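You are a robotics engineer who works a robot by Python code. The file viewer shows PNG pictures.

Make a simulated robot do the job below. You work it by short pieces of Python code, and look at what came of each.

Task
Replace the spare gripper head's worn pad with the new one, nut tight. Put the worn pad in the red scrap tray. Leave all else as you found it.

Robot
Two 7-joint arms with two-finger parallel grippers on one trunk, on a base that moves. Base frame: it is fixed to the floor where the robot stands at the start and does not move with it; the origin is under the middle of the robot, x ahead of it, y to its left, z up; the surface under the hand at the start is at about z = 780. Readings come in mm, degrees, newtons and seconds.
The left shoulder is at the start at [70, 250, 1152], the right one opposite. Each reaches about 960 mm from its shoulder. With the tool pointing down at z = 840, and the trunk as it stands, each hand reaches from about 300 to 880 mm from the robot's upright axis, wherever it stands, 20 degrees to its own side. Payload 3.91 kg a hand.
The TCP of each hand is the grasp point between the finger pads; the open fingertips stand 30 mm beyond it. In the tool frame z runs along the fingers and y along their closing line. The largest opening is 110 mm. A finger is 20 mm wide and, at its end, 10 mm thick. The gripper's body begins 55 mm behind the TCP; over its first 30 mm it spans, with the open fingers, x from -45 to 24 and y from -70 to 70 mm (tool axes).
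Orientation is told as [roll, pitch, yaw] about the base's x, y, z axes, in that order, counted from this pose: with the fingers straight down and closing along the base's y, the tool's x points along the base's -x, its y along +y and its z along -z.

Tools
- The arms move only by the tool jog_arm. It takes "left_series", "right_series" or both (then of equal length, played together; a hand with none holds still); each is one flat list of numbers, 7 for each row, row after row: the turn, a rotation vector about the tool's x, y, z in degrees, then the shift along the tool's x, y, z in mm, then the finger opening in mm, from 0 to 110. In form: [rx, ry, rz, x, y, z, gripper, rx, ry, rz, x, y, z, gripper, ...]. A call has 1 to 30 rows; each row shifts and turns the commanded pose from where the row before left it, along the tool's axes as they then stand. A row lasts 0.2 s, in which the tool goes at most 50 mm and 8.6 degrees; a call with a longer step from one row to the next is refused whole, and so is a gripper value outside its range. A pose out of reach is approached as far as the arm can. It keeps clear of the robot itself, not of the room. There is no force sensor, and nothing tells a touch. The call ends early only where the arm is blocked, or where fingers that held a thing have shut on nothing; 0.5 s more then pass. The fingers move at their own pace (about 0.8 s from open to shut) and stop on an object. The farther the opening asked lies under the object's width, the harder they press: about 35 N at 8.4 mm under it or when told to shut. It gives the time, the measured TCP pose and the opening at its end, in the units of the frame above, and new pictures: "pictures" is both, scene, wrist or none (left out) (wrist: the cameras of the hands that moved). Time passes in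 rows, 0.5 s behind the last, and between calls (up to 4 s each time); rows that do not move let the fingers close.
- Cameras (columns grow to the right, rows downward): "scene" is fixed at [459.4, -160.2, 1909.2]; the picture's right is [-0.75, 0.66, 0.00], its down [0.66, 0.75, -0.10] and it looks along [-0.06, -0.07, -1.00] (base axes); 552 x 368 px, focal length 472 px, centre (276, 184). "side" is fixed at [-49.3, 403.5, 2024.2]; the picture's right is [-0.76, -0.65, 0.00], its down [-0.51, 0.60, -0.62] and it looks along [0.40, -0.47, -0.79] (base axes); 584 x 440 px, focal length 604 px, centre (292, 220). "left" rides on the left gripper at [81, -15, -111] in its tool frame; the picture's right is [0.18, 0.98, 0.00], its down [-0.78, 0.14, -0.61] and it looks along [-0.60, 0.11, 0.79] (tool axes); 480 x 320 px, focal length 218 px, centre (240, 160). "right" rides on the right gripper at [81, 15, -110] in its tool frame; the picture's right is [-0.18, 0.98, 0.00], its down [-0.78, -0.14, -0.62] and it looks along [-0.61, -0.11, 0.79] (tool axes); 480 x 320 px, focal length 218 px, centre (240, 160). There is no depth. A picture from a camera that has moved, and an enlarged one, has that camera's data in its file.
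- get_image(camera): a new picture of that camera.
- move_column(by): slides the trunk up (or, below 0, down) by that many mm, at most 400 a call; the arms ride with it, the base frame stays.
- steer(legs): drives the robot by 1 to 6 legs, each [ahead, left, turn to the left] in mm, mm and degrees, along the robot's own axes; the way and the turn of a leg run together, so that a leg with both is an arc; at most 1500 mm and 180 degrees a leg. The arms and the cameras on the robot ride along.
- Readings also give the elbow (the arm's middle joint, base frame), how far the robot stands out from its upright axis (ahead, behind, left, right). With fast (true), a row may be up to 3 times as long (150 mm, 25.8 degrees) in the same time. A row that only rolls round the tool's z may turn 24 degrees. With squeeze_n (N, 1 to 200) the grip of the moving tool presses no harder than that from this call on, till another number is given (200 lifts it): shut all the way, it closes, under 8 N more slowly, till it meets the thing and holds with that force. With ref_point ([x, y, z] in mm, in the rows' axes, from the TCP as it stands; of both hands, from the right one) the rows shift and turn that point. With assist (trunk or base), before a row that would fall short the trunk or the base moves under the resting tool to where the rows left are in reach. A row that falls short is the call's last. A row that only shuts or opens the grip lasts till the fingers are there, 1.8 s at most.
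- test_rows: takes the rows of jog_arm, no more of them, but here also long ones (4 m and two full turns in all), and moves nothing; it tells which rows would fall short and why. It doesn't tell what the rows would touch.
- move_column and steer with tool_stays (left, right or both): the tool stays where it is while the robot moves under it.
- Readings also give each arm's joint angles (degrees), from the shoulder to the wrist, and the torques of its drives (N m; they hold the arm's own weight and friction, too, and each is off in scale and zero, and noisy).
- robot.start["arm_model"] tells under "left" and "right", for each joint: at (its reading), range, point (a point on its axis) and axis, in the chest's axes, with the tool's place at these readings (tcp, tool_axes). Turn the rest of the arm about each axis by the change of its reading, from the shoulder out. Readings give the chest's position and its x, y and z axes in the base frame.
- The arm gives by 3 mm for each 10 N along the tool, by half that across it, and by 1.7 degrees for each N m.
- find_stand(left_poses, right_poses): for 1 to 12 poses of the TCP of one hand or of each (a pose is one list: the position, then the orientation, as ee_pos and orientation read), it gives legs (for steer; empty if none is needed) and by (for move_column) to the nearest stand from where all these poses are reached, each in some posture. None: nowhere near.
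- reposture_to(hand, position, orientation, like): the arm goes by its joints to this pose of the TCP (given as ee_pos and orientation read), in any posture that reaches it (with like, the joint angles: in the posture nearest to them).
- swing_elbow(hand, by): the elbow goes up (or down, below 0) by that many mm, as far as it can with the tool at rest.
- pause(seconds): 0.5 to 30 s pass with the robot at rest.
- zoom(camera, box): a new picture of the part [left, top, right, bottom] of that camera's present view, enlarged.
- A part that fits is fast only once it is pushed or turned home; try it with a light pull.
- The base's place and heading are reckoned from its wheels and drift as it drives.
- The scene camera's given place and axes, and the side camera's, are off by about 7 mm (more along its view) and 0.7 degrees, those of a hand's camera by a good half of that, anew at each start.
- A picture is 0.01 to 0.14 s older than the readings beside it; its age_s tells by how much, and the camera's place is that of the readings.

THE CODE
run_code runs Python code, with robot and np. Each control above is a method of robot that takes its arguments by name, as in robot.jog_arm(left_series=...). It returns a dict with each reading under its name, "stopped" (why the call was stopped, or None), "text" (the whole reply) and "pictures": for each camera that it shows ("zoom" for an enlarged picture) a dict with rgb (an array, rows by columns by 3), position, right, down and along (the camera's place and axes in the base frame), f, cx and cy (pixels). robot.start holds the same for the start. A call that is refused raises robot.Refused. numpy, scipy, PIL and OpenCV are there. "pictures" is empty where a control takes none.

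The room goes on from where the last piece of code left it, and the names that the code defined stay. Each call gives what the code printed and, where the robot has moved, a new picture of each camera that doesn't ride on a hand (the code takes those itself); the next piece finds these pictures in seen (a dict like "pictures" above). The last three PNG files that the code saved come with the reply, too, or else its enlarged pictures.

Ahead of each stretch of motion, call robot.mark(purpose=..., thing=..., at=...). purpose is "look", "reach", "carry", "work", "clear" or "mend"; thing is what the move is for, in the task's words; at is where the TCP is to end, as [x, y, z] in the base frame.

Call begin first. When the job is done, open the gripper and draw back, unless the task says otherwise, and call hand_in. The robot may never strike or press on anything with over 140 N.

Request:
begin()

```text
The code runs in /workdir/runs/start0.
time: 0.0
left_ee_pos: [500.8, -20.6, 1203.9]
left_orientation: [-0.1, 0.0, 0.1]
left_finger_gap: 109.9
left_joint angles: [115.3, 15.3, -84.4, 92.7, -64.7, 100.4, -99.0]
left_joint torques: [20.66, 0.65, 8.0, -4.89, -0.08, 0.04, 0.25]
left_elbow: [424.6, 336.9, 1319.6]
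right_ee_pos: [317.8, -483.7, 1187.6]
right_orientation: [0.0, 0.2, 0.1]
right_finger_gap: 109.9
right_joint angles: [43.8, 108.5, -13.2, 122.6, -60.3, 108.2, -151.8]
right_joint torques: [2.66, 12.75, 8.48, -3.97, 0.12, 0.21, 0.12]
right_elbow: [-3.0, -631.4, 1255.1]
trunk travel left (down, up): [-587.0, 353.0]
robot x, y, heading: [0.3, -3.3, 0.1]
stands out: [546.0, 290.0, 400.0, 715.0]
chest position: [3.0, -1.2, 1152.4]
chest axes: [[1.0, 0.0, -0.0027], [0.0, 1.0, 0.0017], [0.0027, -0.0017, 1.0]]
at 0 s; pictures: scene, side
```

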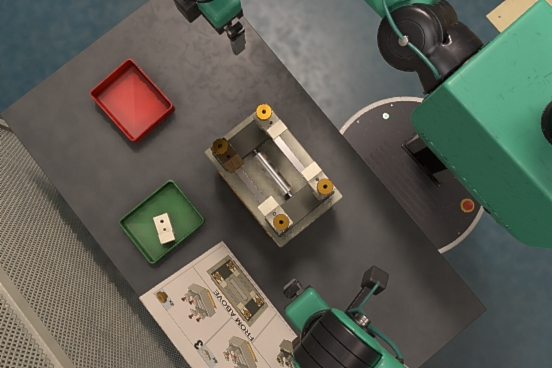

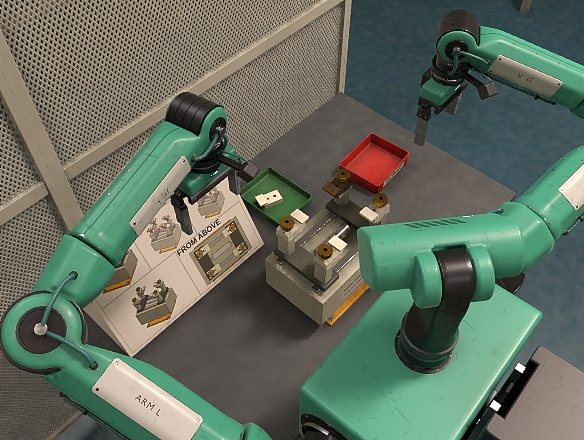

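```python
from PIL import Image
import json
def save(p, name, s=1):
    im=Image.fromarray(np.asarray(p['rgb']).astype(np.uint8))
    if s!=1: im=im.resize((int(im.width*s),int(im.height*s)),Image.LANCZOS)
    im.save(name)
r=robot.zoom(camera='scene',box=[195,90,355,255]); z1=r['pictures']['zoom']; save(z1,'z1.png'); print(r['text'], z1['rgb'].shape)
r=robot.zoom(camera='side',box=[255,155,405,335]); z2=r['pictures']['zoom']; save(z2,'z2.png')
r=robot.zoom(camera='side',box=[75,175,275,365]); z3=r['pictures']['zoom']; save(z3,'z3.png')
print({k:v for k,v in z1.items() if k!='rgb'})
print(robot.start.keys())
print(robot.start['arm_model'])
```

```text
2.23 times; it has an f, cx and cy of its own (368, 552, 3)
{'position': array([ 459.4, -160.2, 1909.2]), 'right': array([-0.7522,  0.6589,  0.    ]), 'down': array([ 0.6558,  0.7487, -0.0969]), 'along': array([-0.0638, -0.0729, -0.9953]), 'f': 1053.5, 'cx': 278.2, 'cy': 209.6, 'age_s': 0.025}
dict_keys(['stopped', 'text', 'time', 'left_ee_pos', 'left_orientation', 'left_finger_gap', 'left_joint angles', 'left_joint torques', 'left_elbow', 'right_ee_pos', 'right_orientation', 'right_finger_gap', 'right_joint angles', 'right_joint torques', 'right_elbow', 'trunk travel left (down, up)', 'robot x, y, heading', 'stands out', 'chest position', 'chest axes', 'pictures', 'arm_model'])
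{'left': {'at': [115.32, 15.3, -84.37, 92.74, -64.72, 100.36, -98.97], 'range': [[-66.0, 170.0], [-23.0, 147.0], [-147.0, 147.0], [2.0, 144.0], [-164.0, 164.0], [-115.0, 115.0], [-172.0, 172.0]], 'point': [[66.9, 176.4, 0.2], [66.9, 252.0, 0.1], [171.4, 283.7, 49.8], [419.1, 338.6, 169.9], [454.8, 228.0, 200.1], [493.3, -16.4, 246.1], [493.6, -16.5, 191.1]], 'axis': [[0.0, -1.0, 0.0017], [-0.4301, 0.0015, 0.9028], [-0.8708, -0.2645, -0.4144], [0.4514, -0.0962, -0.8871], [-0.153, 0.9711, -0.1831], [0.9877, 0.1564, 0.0041], [-0.0046, 0.0026, 1.0]], 'slides': [False, False, False, False, False, False, False], 'tcp': [494.2, -16.9, 56.1], 'tool_axes': [[-1.0, -0.0004, -0.0046], [-0.0004, 1.0, -0.0026], [0.0046, -0.0026, -1.0]]}, 'right': {'at': [43.83, 108.55, -13.17, 122.58, -60.27, 108.2, -151.81], 'range': [[-66.0, 170.0], [-23.0, 147.0], [-147.0, 147.0], [2.0, 144.0], [-164.0, 164.0], [-115.0, 115.0], [-172.0, 172.0]], 'point': [[66.9, -172.4, 0.8], [66.9, -248.0, 0.9], [40.4, -361.7, 28.6], [-4.5, -628.5, 103.5], [99.9, -592.0, 150.3], [310.2, -478.8, 229.5], [310.4, -478.9, 174.5]], 'axis': [[0.0, -1.0, 0.0017], [-0.7195, -0.0012, -0.6945], [-0.2209, -0.9477, 0.2305], [-0.4772, 0.3111, 0.8219], [0.8357, 0.45, 0.3148], [-0.4728, 0.8812, -0.0046], [0.0044, -0.0028, -1.0]], 'slides': [False, False, False, False, False, False, False], 'tcp': [311.0, -479.3, 39.5], 'tool_axes': [[-1.0, -0.0004, -0.0044], [-0.0004, 1.0, -0.0028], [0.0044, -0.0028, -1.0]]}}
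at 0 s; pictures: z1.png, z2.png, z3.png
```

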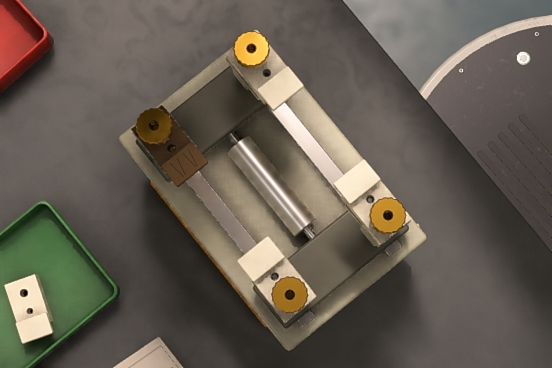

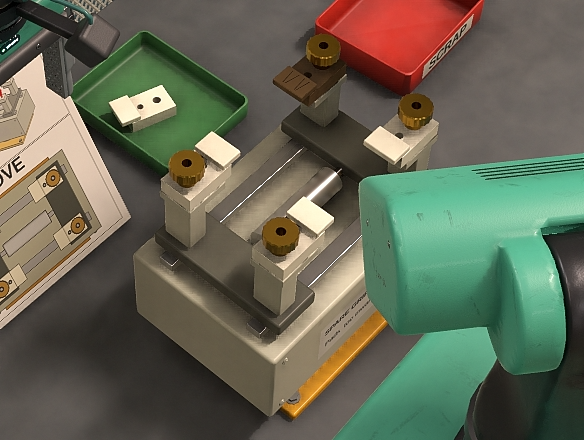

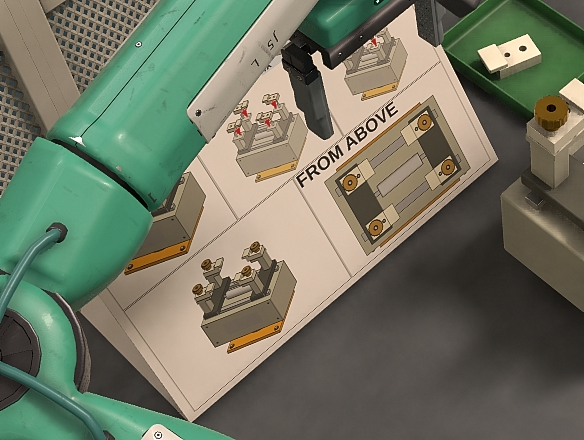

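```python
r=robot.zoom(camera='scene',box=[130,235,310,368]); save(r['pictures']['zoom'],'z1.png',2)
r=robot.get_image(camera='left'); L0=r['pictures']['left']; save(L0,'z2.png',2)
r=robot.get_image(camera='right'); R0=r['pictures']['right']; save(R0,'z3.png',2)
print({k:v for k,v in L0.items() if k!='rgb'})
print({k:v for k,v in R0.items() if k!='rgb'})
print({k:v for k,v in robot.start['pictures']['side'].items() if k!='rgb'})
```

```text
{'position': array([ 419.3,  -34.2, 1314.6]), 'right': array([-0.1783,  0.9839,  0.0018]), 'down': array([0.7765, 0.1396, 0.6144]), 'along': array([ 0.6044,  0.111 , -0.789 ]), 'f': 218.3, 'cx': 240.0, 'cy': 160.0, 'age_s': 0.035}
{'position': array([ 237.8, -468.7, 1298.5]), 'right': array([1.776e-01, 9.841e-01, 4.000e-04]), 'down': array([ 0.7753, -0.1402,  0.6158]), 'along': array([ 0.606 , -0.1091, -0.7879]), 'f': 218.3, 'cx': 240.0, 'cy': 160.0, 'age_s': 0.03}
{'position': array([ -49.3,  403.5, 2024.2]), 'right': array([-0.763 , -0.6464,  0.    ]), 'down': array([-0.5082,  0.5998, -0.6181]), 'along': array([ 0.3996, -0.4716, -0.7861]), 'f': 604.4, 'cx': 292.0, 'cy': 220.0, 'age_s': 0.02}
at 0 s; pictures: z1.png, z2.png, z3.png
```

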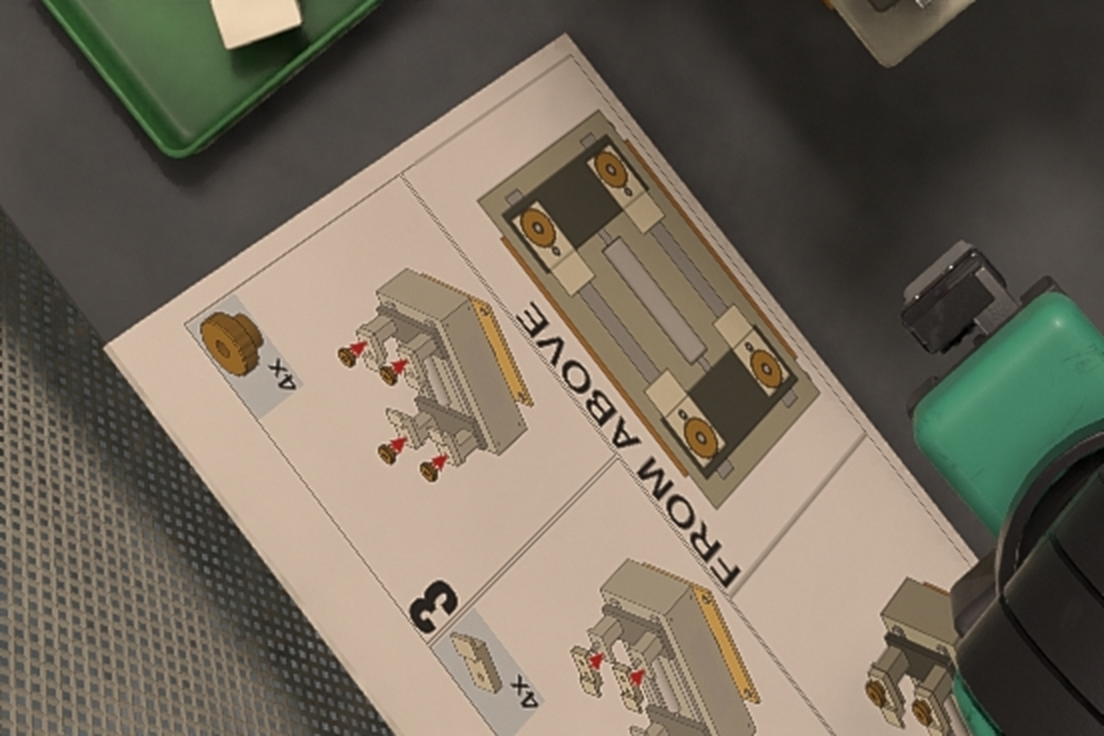

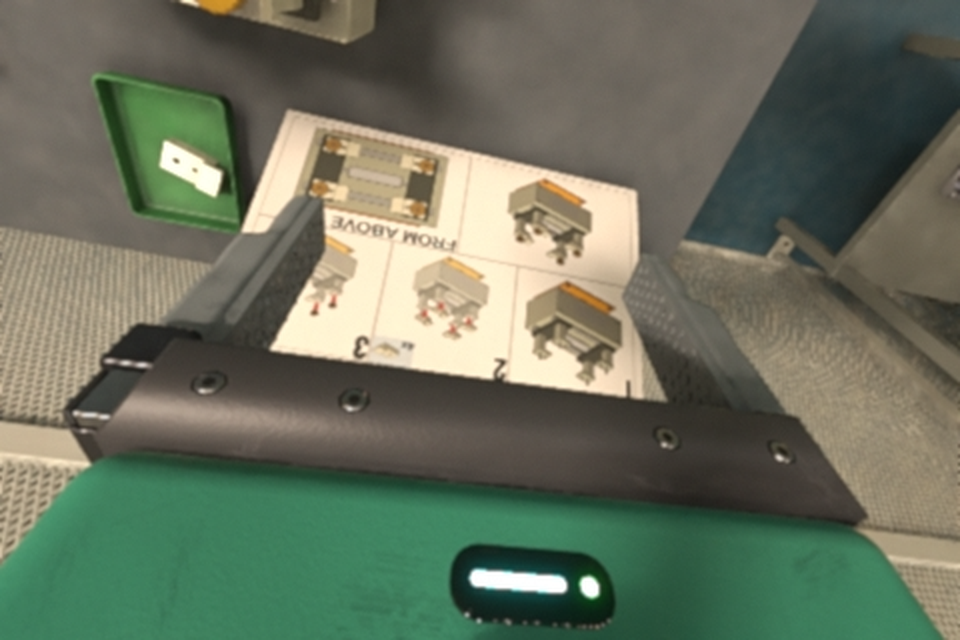

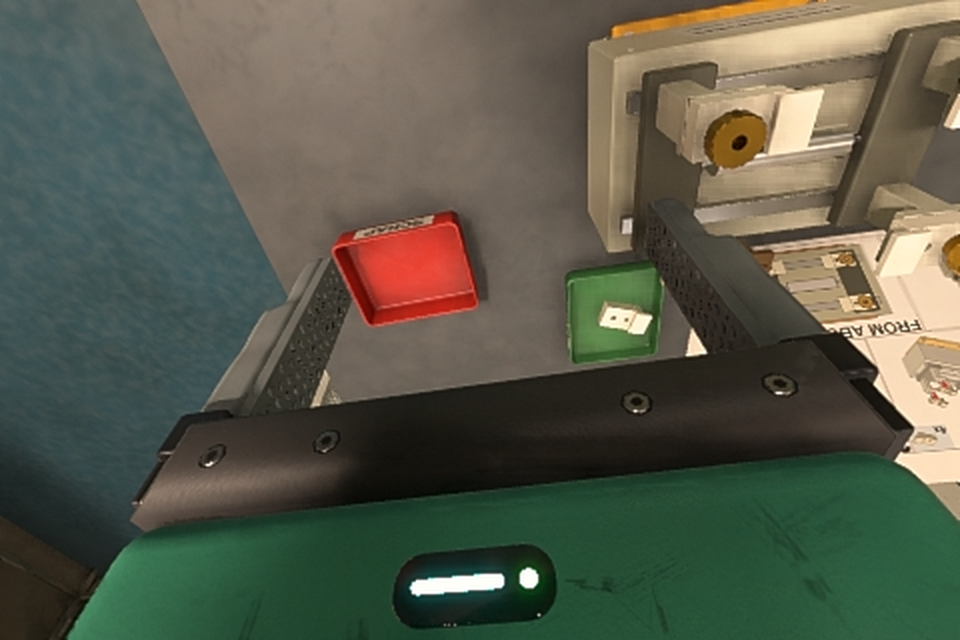

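```python
Z={}
def zoom(cam,cx,cy,w,name=None,s=2):
    asp={'scene':368/552,'side':440/584,'left':320/480,'right':320/480}[cam]
    h=w*asp
    r=robot.zoom(camera=cam,box=[cx-w/2,cy-h/2,cx+w/2,cy+h/2]); p=r['pictures']['zoom']
    if name: Z[name]=p; save(p,name+'.png',s)
    return p
zoom('scene',228,154,92,'sc_worn')
zoom('side',340,187,97,'si_worn')
zoom('side',268,198,97,'si_new')
for k in Z: print(k,Z[k]['f'],Z[k]['cx'],Z[k]['cy'],Z[k]['rgb'].shape)
```

```text
sc_worn 2831.0 563.7 363.8 (368, 552, 3)
si_worn 3639.1 3.0 418.7 (440, 584, 3)
si_new 3639.1 436.5 352.5 (440, 584, 3)
at 0 s; pictures: sc_worn.png, si_worn.png, si_new.png
```

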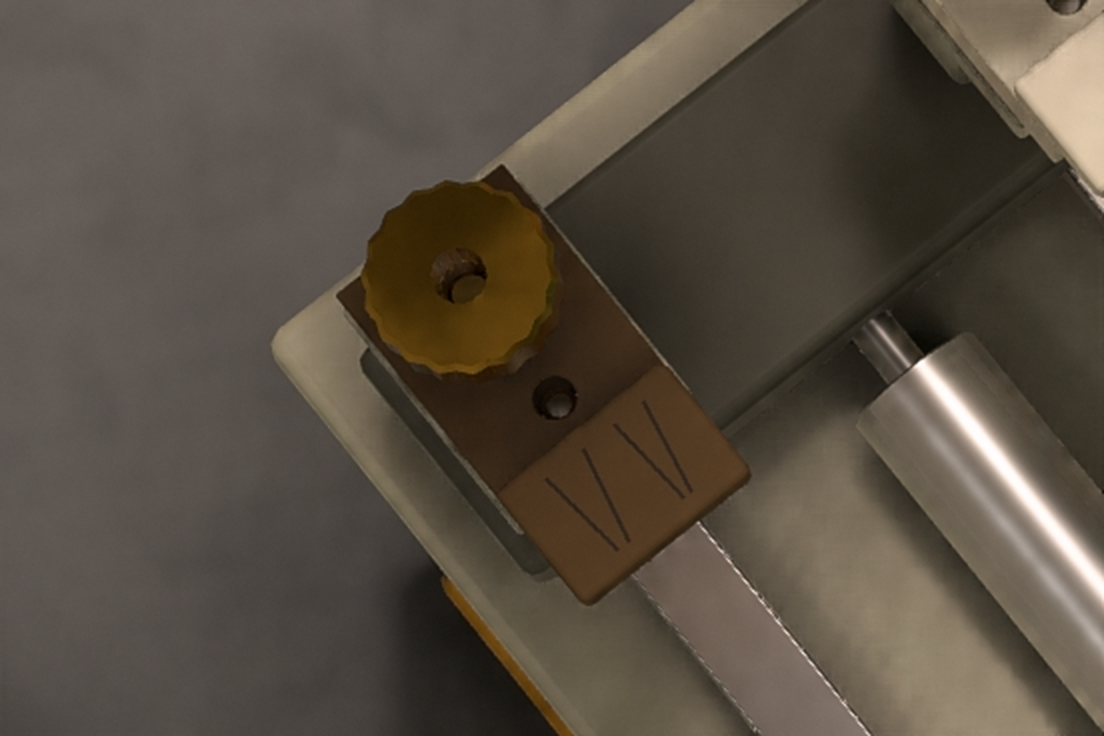

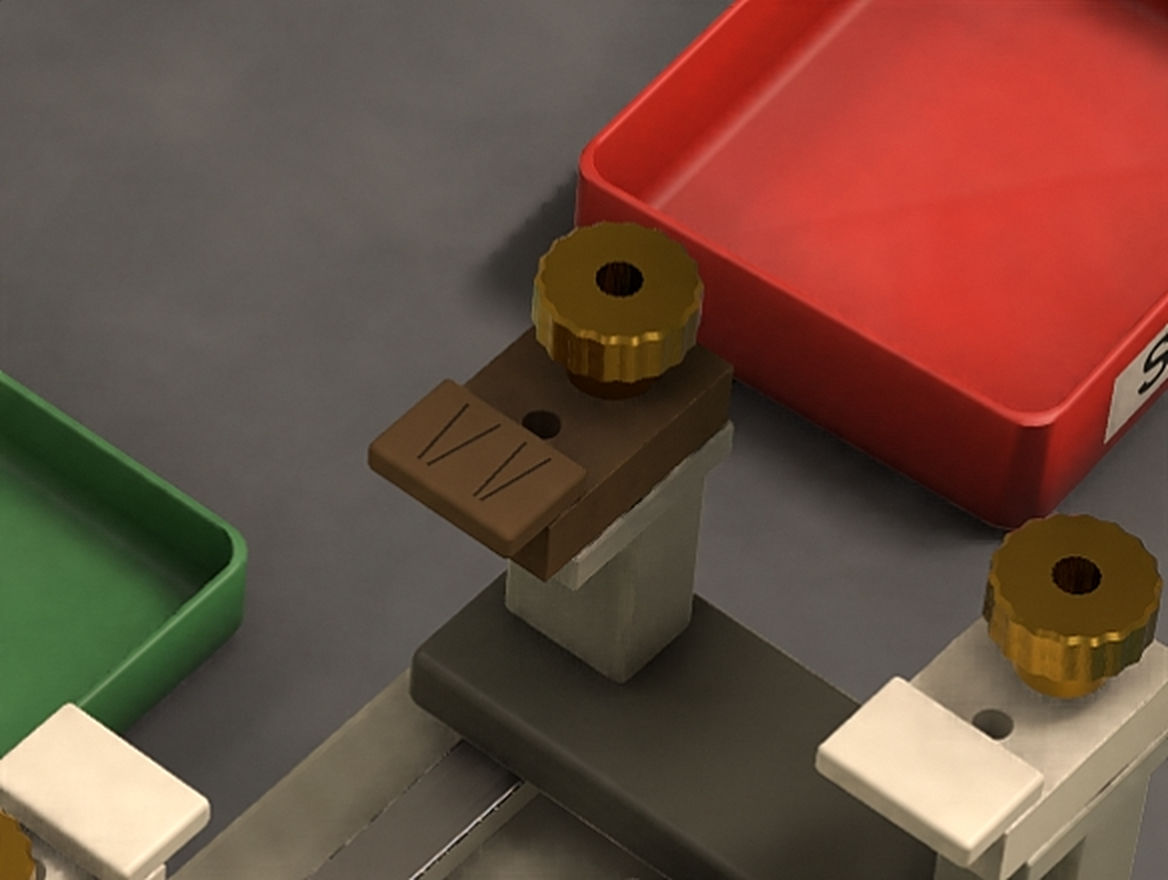

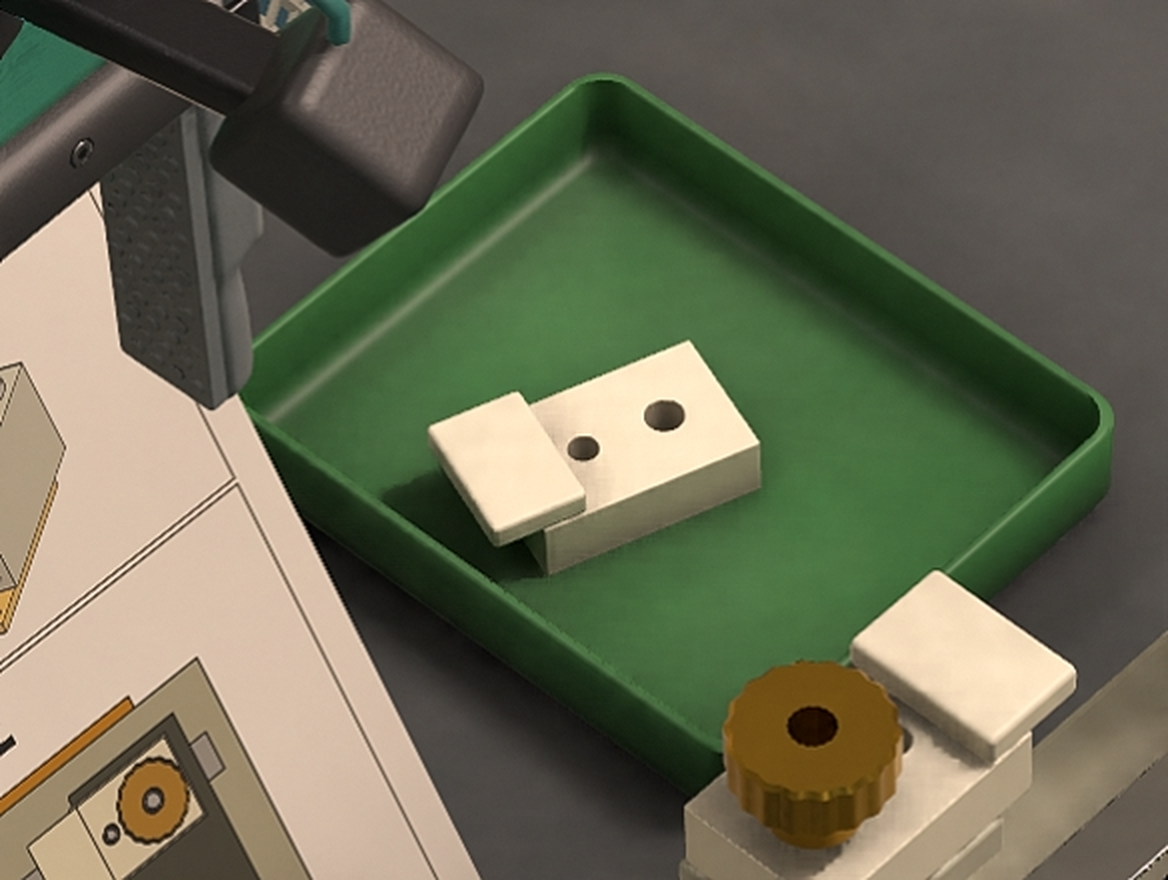

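```python
zoom('scene',163,225,92,'sc_new')
zoom('scene',303,205,92,'sc_n2')
zoom('scene',270,122,92,'sc_n3')
```

```text
at 0 s; pictures: sc_new.png, sc_n2.png, sc_n3.png
```

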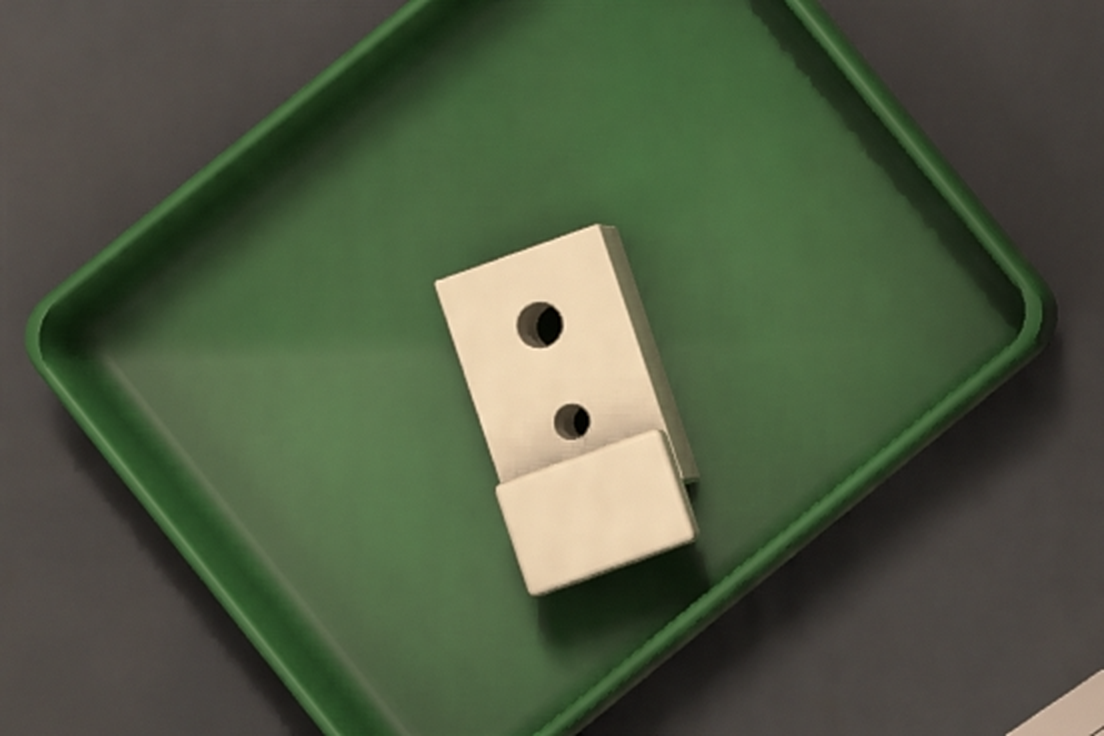

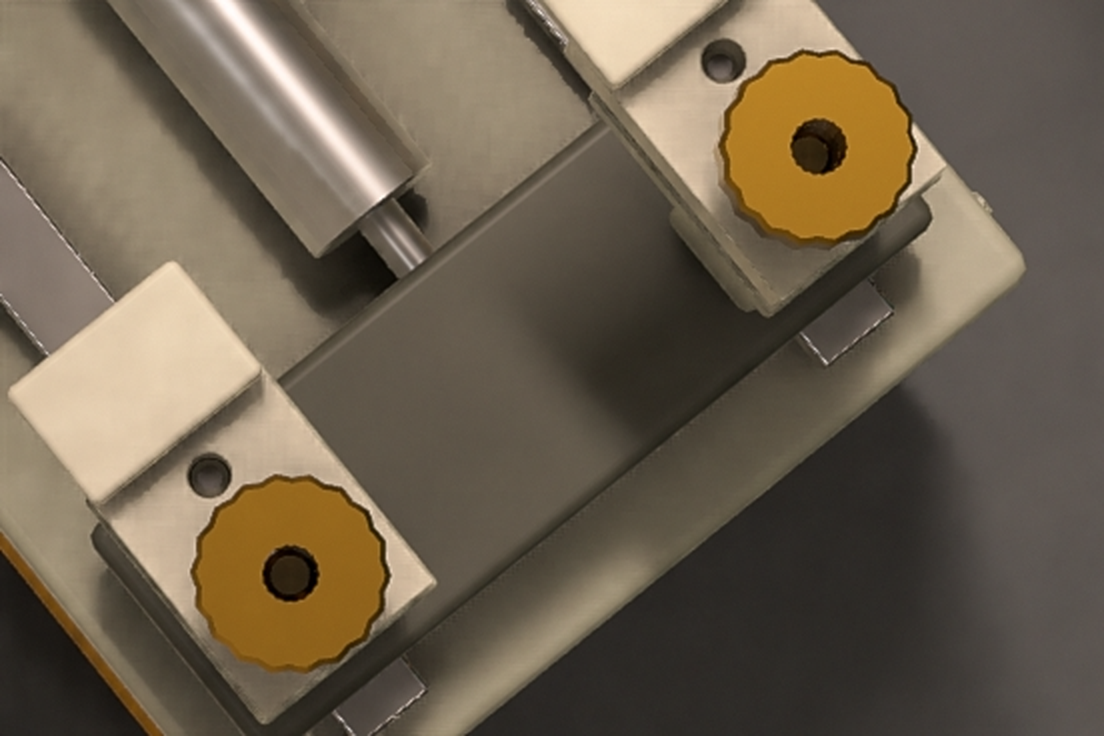

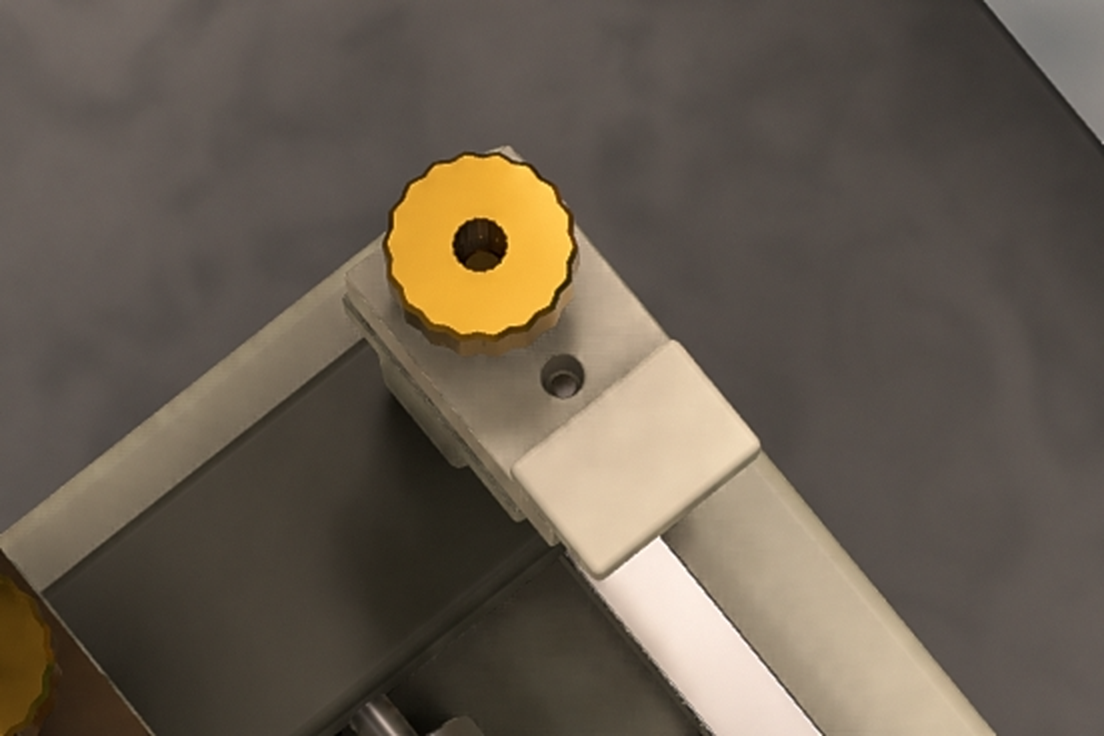

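```python
zoom('side',340,295,97,'si_label')
zoom('side',308,240,97,'si_n2')
zoom('right',380,65,200,'r0_a')
```

```text
Traceback (most recent call last):
  File "code5", line 4, in <module>
    zoom('right',380,65,200,'r0_a')
    ~~~~^^^^^^^^^^^^^^^^^^^^^^^^^^^
  File "code3", line 6, in zoom
    r=robot.zoom(camera=cam,box=[cx-w/2,cy-h/2,cx+w/2,cy+h/2]); p=r['pictures']['zoom']
Refused: -1.6666666666666572 is not a number from 0 to 320
at 0 s; pictures: si_label.png, si_n2.png
```

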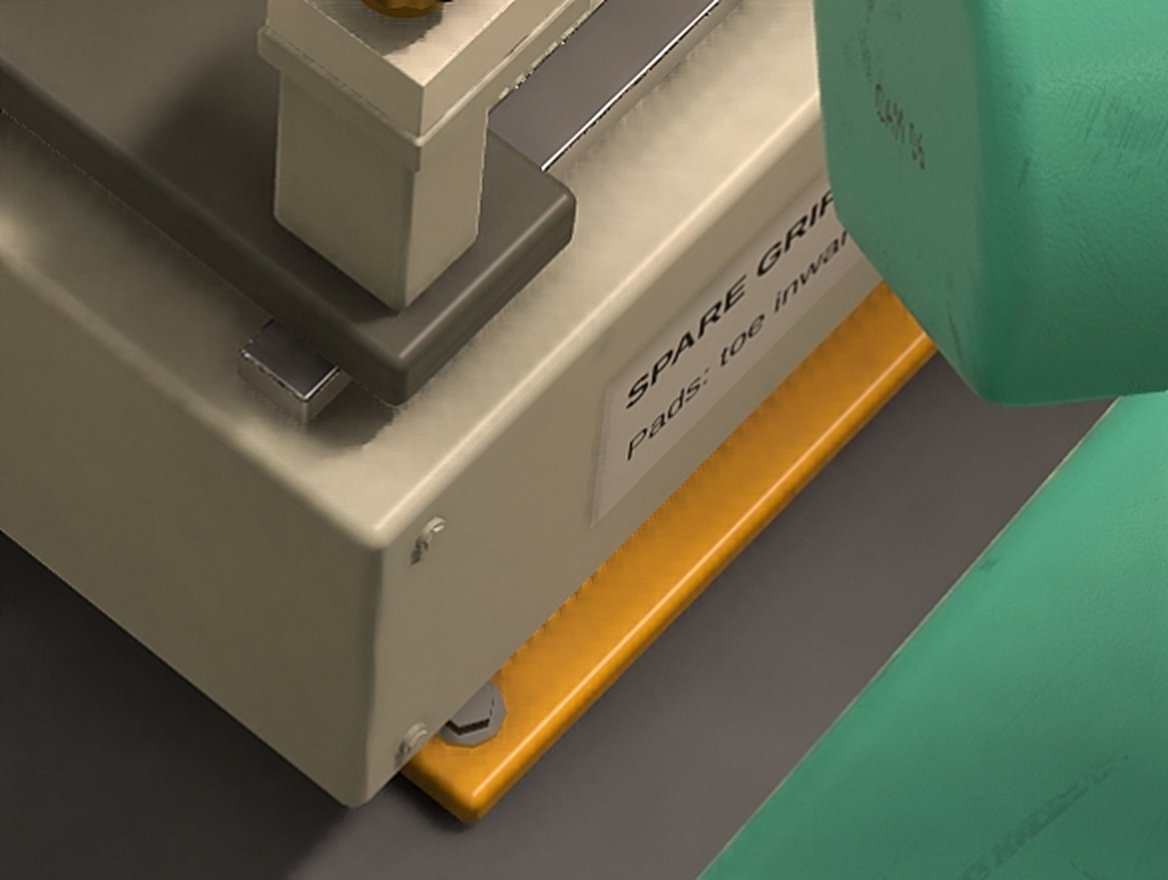

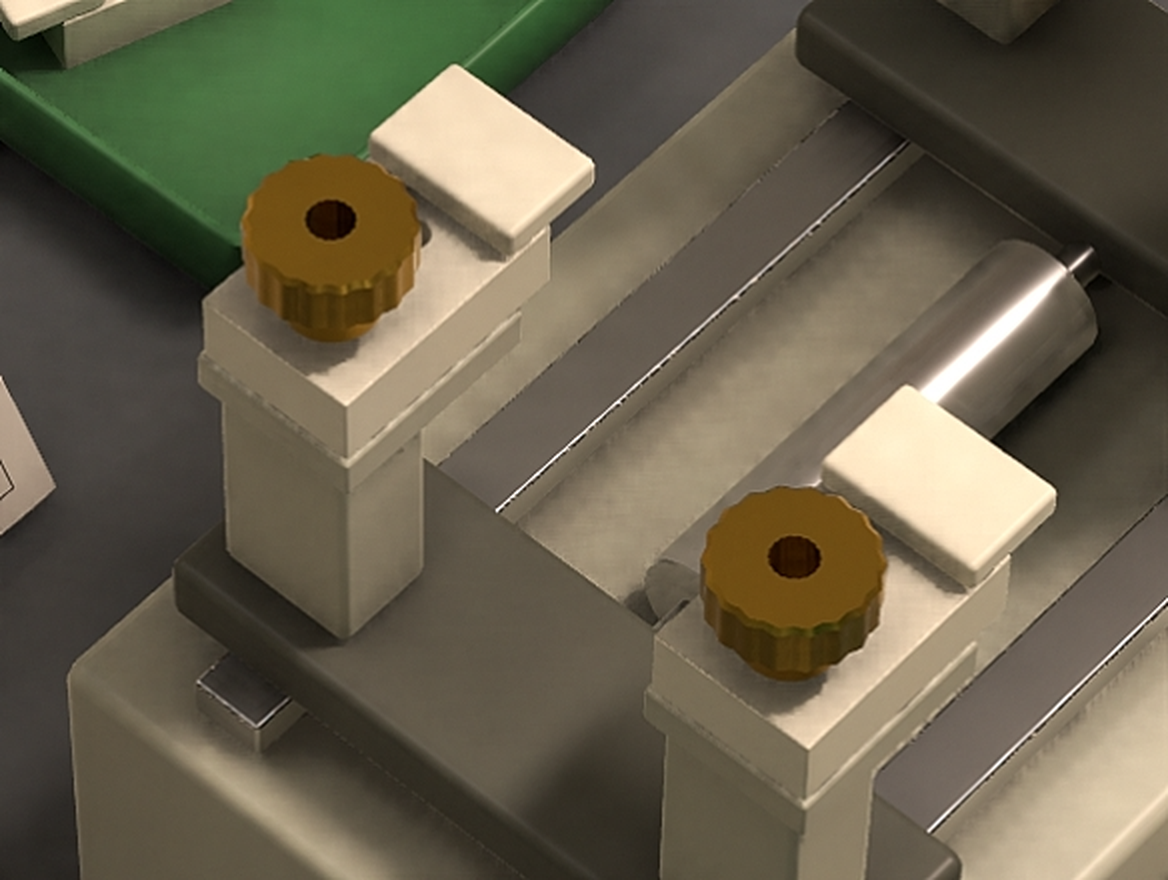

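```python
def zoom(cam,cx,cy,w,name=None,s=2):
    W,H={'scene':(552,368),'side':(584,440),'left':(480,320),'right':(480,320)}[cam]
    h=w*H/W
    cx=min(max(cx,w/2),W-w/2); cy=min(max(cy,h/2),H-h/2)
    r=robot.zoom(camera=cam,box=[max(0,cx-w/2),max(0,cy-h/2),min(W,cx+w/2),min(H,cy+h/2)]); p=r['pictures']['zoom']
    if name: Z[name]=p; save(p,name+'.png',s)
    return p
p=zoom('right',372,20,80)
Z['r0_label']=p
im=Image.fromarray(p['rgb']).crop((0,0,480,140)).rotate(180).resize((1440,1000),Image.LANCZOS); im.save('lab.png')
zoom('right',375,65,100,'r0_a')
zoom('right',312,158,80,'r0_new')
```

```text
at 0 s; pictures: lab.png, r0_a.png, r0_new.png
```

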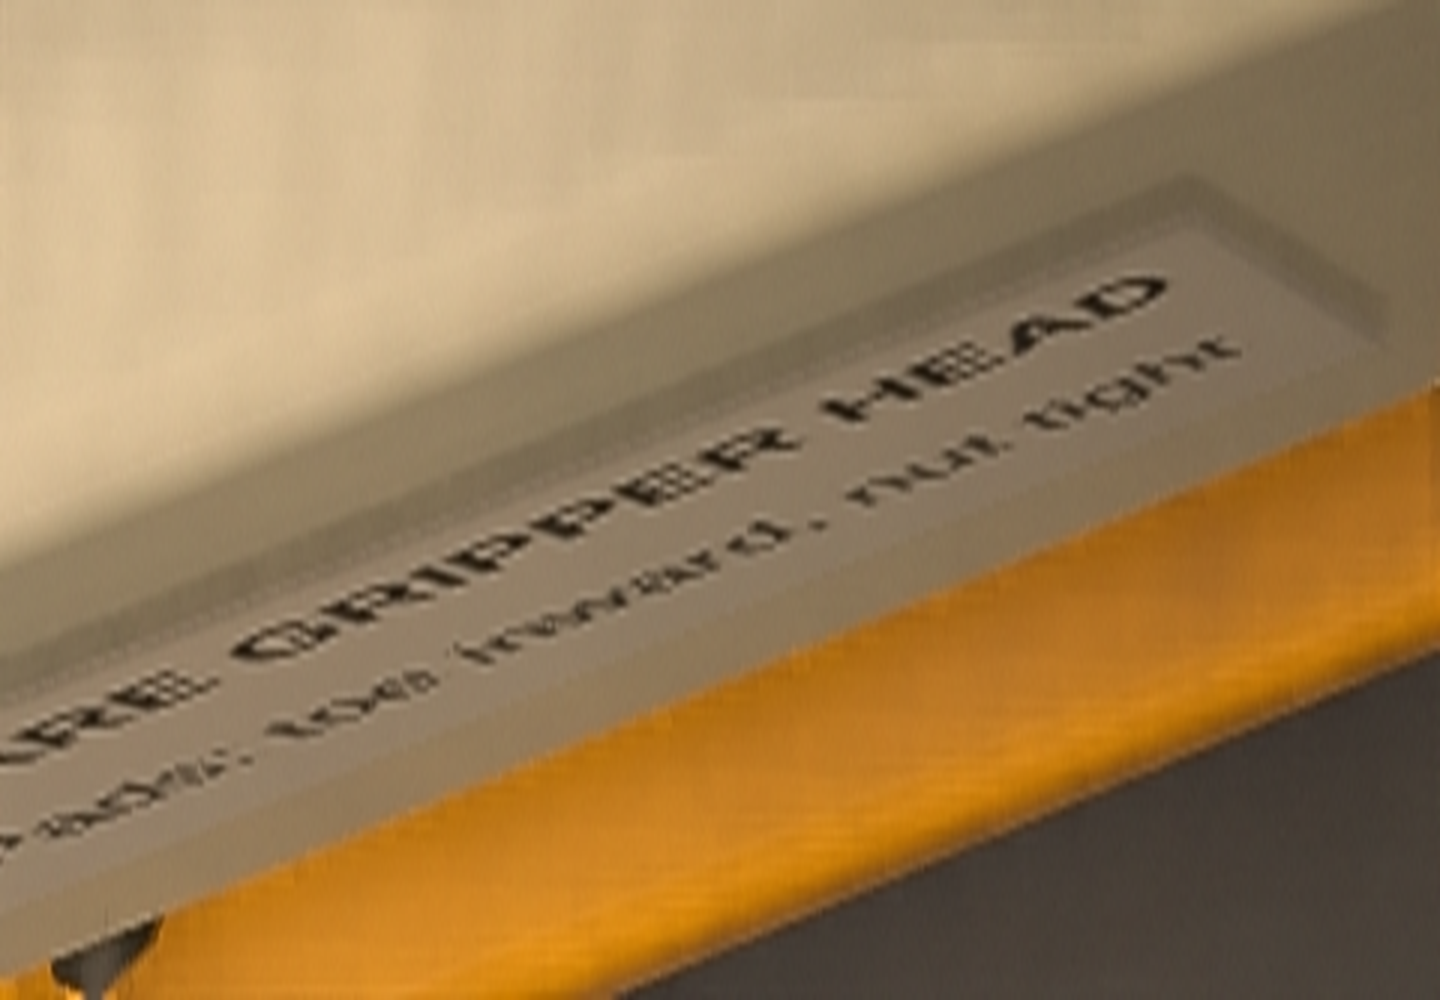

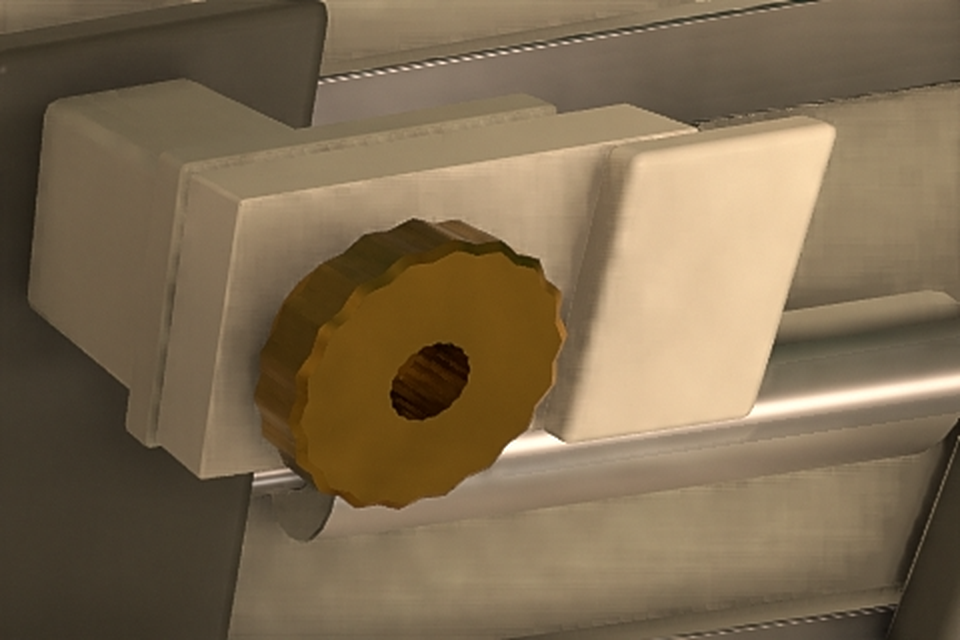

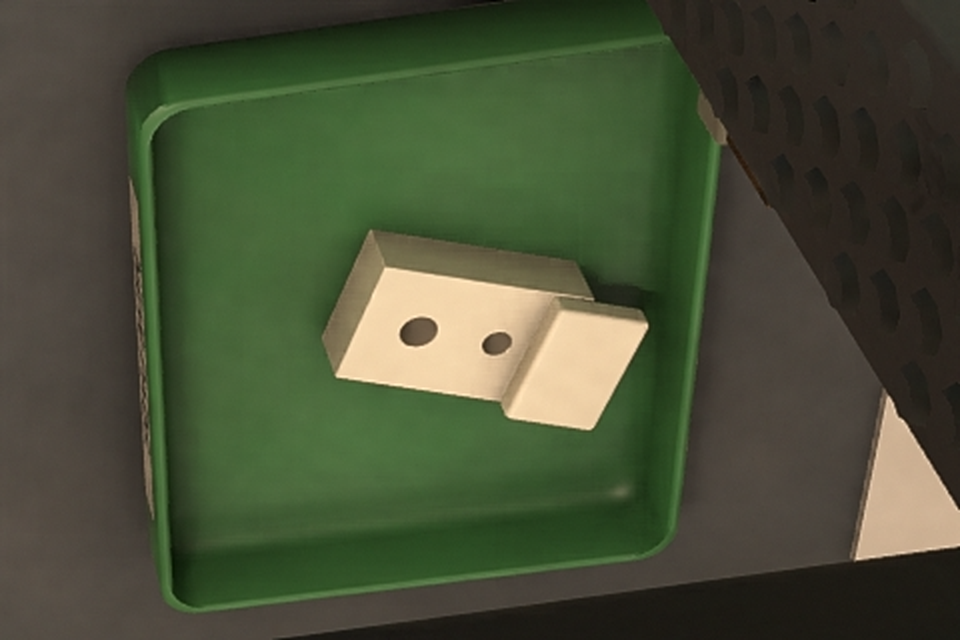

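```python
def ray(p,u,v,s=2):
    d=np.array(p['along'])+np.array(p['right'])*(u/s-p['cx'])/p['f']+np.array(p['down'])*(v/s-p['cy'])/p['f']
    return np.array(p['position'],float), d/np.linalg.norm(d)
def tri(obs):
    A=np.zeros((3,3));b=np.zeros(3);rs=[]
    for n,u,v in obs:
        o,d=ray(Z[n],u,v); M=np.eye(3)-np.outer(d,d);A+=M;b+=M@o;rs.append((o,M))
    X=np.linalg.solve(A,b); return X,[round(float(np.linalg.norm(M@(X-o))),1) for o,M in rs]
def onz(n,u,v,z):
    o,d=ray(Z[n],u,v); return o+d*(z-o[2])/d[2]
np.set_printoptions(precision=2,suppress=True,linewidth=150)
OBS={
'nutW':[('sc_worn',459,275),('si_worn',619,278)],
'nutB':[('sc_n3',480,244),('si_worn',1077,575),('r0_a',430,381)],
'nutC':[('sc_n2',291,573),('si_n2',331,219)],
'nutD':[('sc_n2',819,146),('si_n2',794,556)],
'pinW':[('sc_worn',555,397),('si_worn',541,424)],
'pinB':[('sc_n3',563,376),('si_worn',993,723)],
'newH1':[('sc_new',540,324),('si_new',664,416),('r0_new',418,331)],
'newH2':[('sc_new',572,421),('si_new',583,448),('r0_new',497,343)],
'newC1':[('sc_new',435,281),('si_new',690,341),('r0_new',335,376)],
'newC2':[('sc_new',600,224),('si_new',760,442),('r0_new',386,266)],
'newC2b':[('sc_new',616,227),('si_new',761,486),('r0_new',372,230)],
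'newC3b':[('sc_new',699,480),('si_new',549,574),('r0_new',577,260)],
}
for k,o in OBS.items(): print(k,*tri(o))
zoom('left',95,80,80,'l0_new')
zoom('left',140,20,120,'l0_a')
zoom('right',450,125,80,'r0_c')
```

```text
nutW [ 436.37 -339.69 1065.39] [0.6, 0.6]
nutB [ 334.14 -340.86 1054.64] [2.8, 4.3, 3.4]
nutC [ 443.8  -164.05 1062.82] [0.8, 0.8]
nutD [ 341.87 -159.95 1062.58] [0.7, 0.7]
pinW [ 437.07 -320.2  1042.44] [0.7, 0.7]
pinB [ 335.32 -316.38 1041.78] [0.3, 0.3]
newH1 [ 645.28 -350.03  815.24] [1.6, 5.9, 4.8]
newH2 [ 652.54 -331.7   815.19] [1.6, 6.1, 5.0]
newC1 [ 655.05 -369.59  815.73] [1.5, 5.8, 4.8]
newC2 [ 624.08 -357.38  816.  ] [1.9, 5.9, 4.8]
newC2b [ 624.15 -357.37  801.46] [1.7, 5.7, 4.7]
newC3b [ 643.52 -309.31  799.96] [1.7, 6.0, 5.3]
at 0 s; pictures: l0_new.png, l0_a.png, r0_c.png
```

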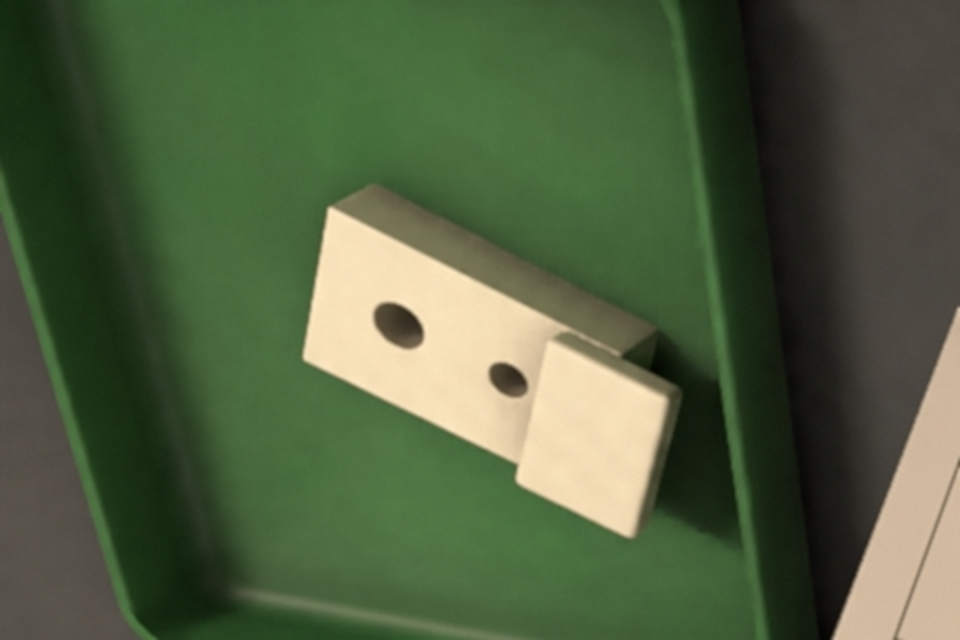

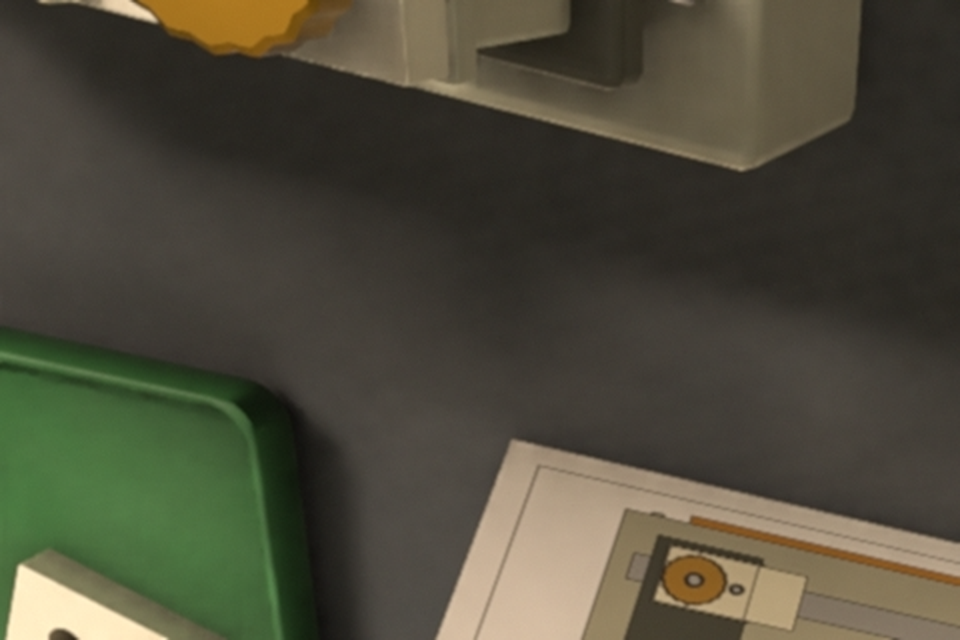

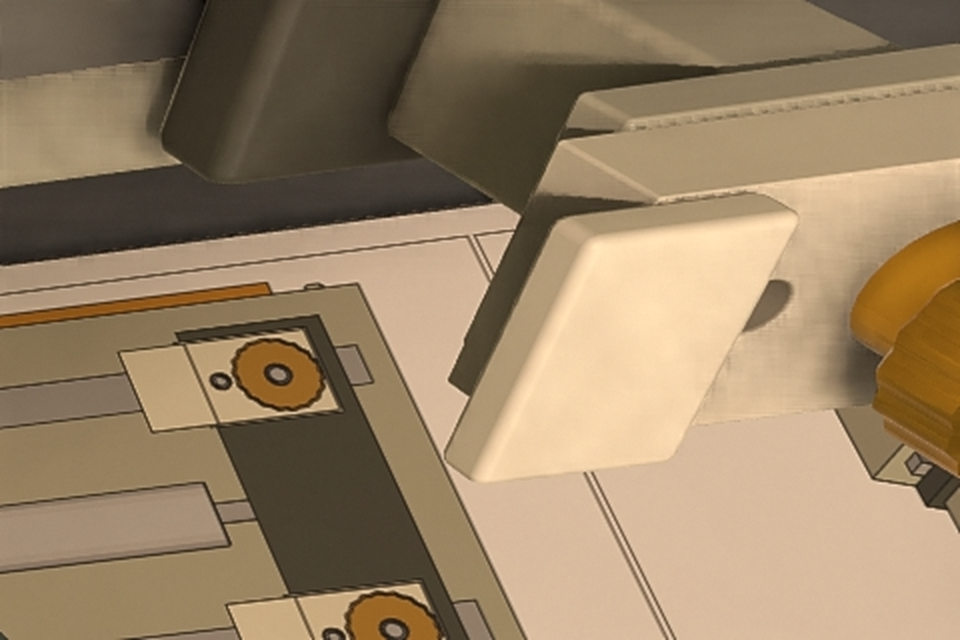

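```python
zoom('side',430,120,97,'si_rf')
zoom('side',208,205,97,'si_lf')
zoom('scene',215,31,92,'sc_rf')
```

```text
at 0 s; pictures: si_rf.png, si_lf.png, sc_rf.png
```

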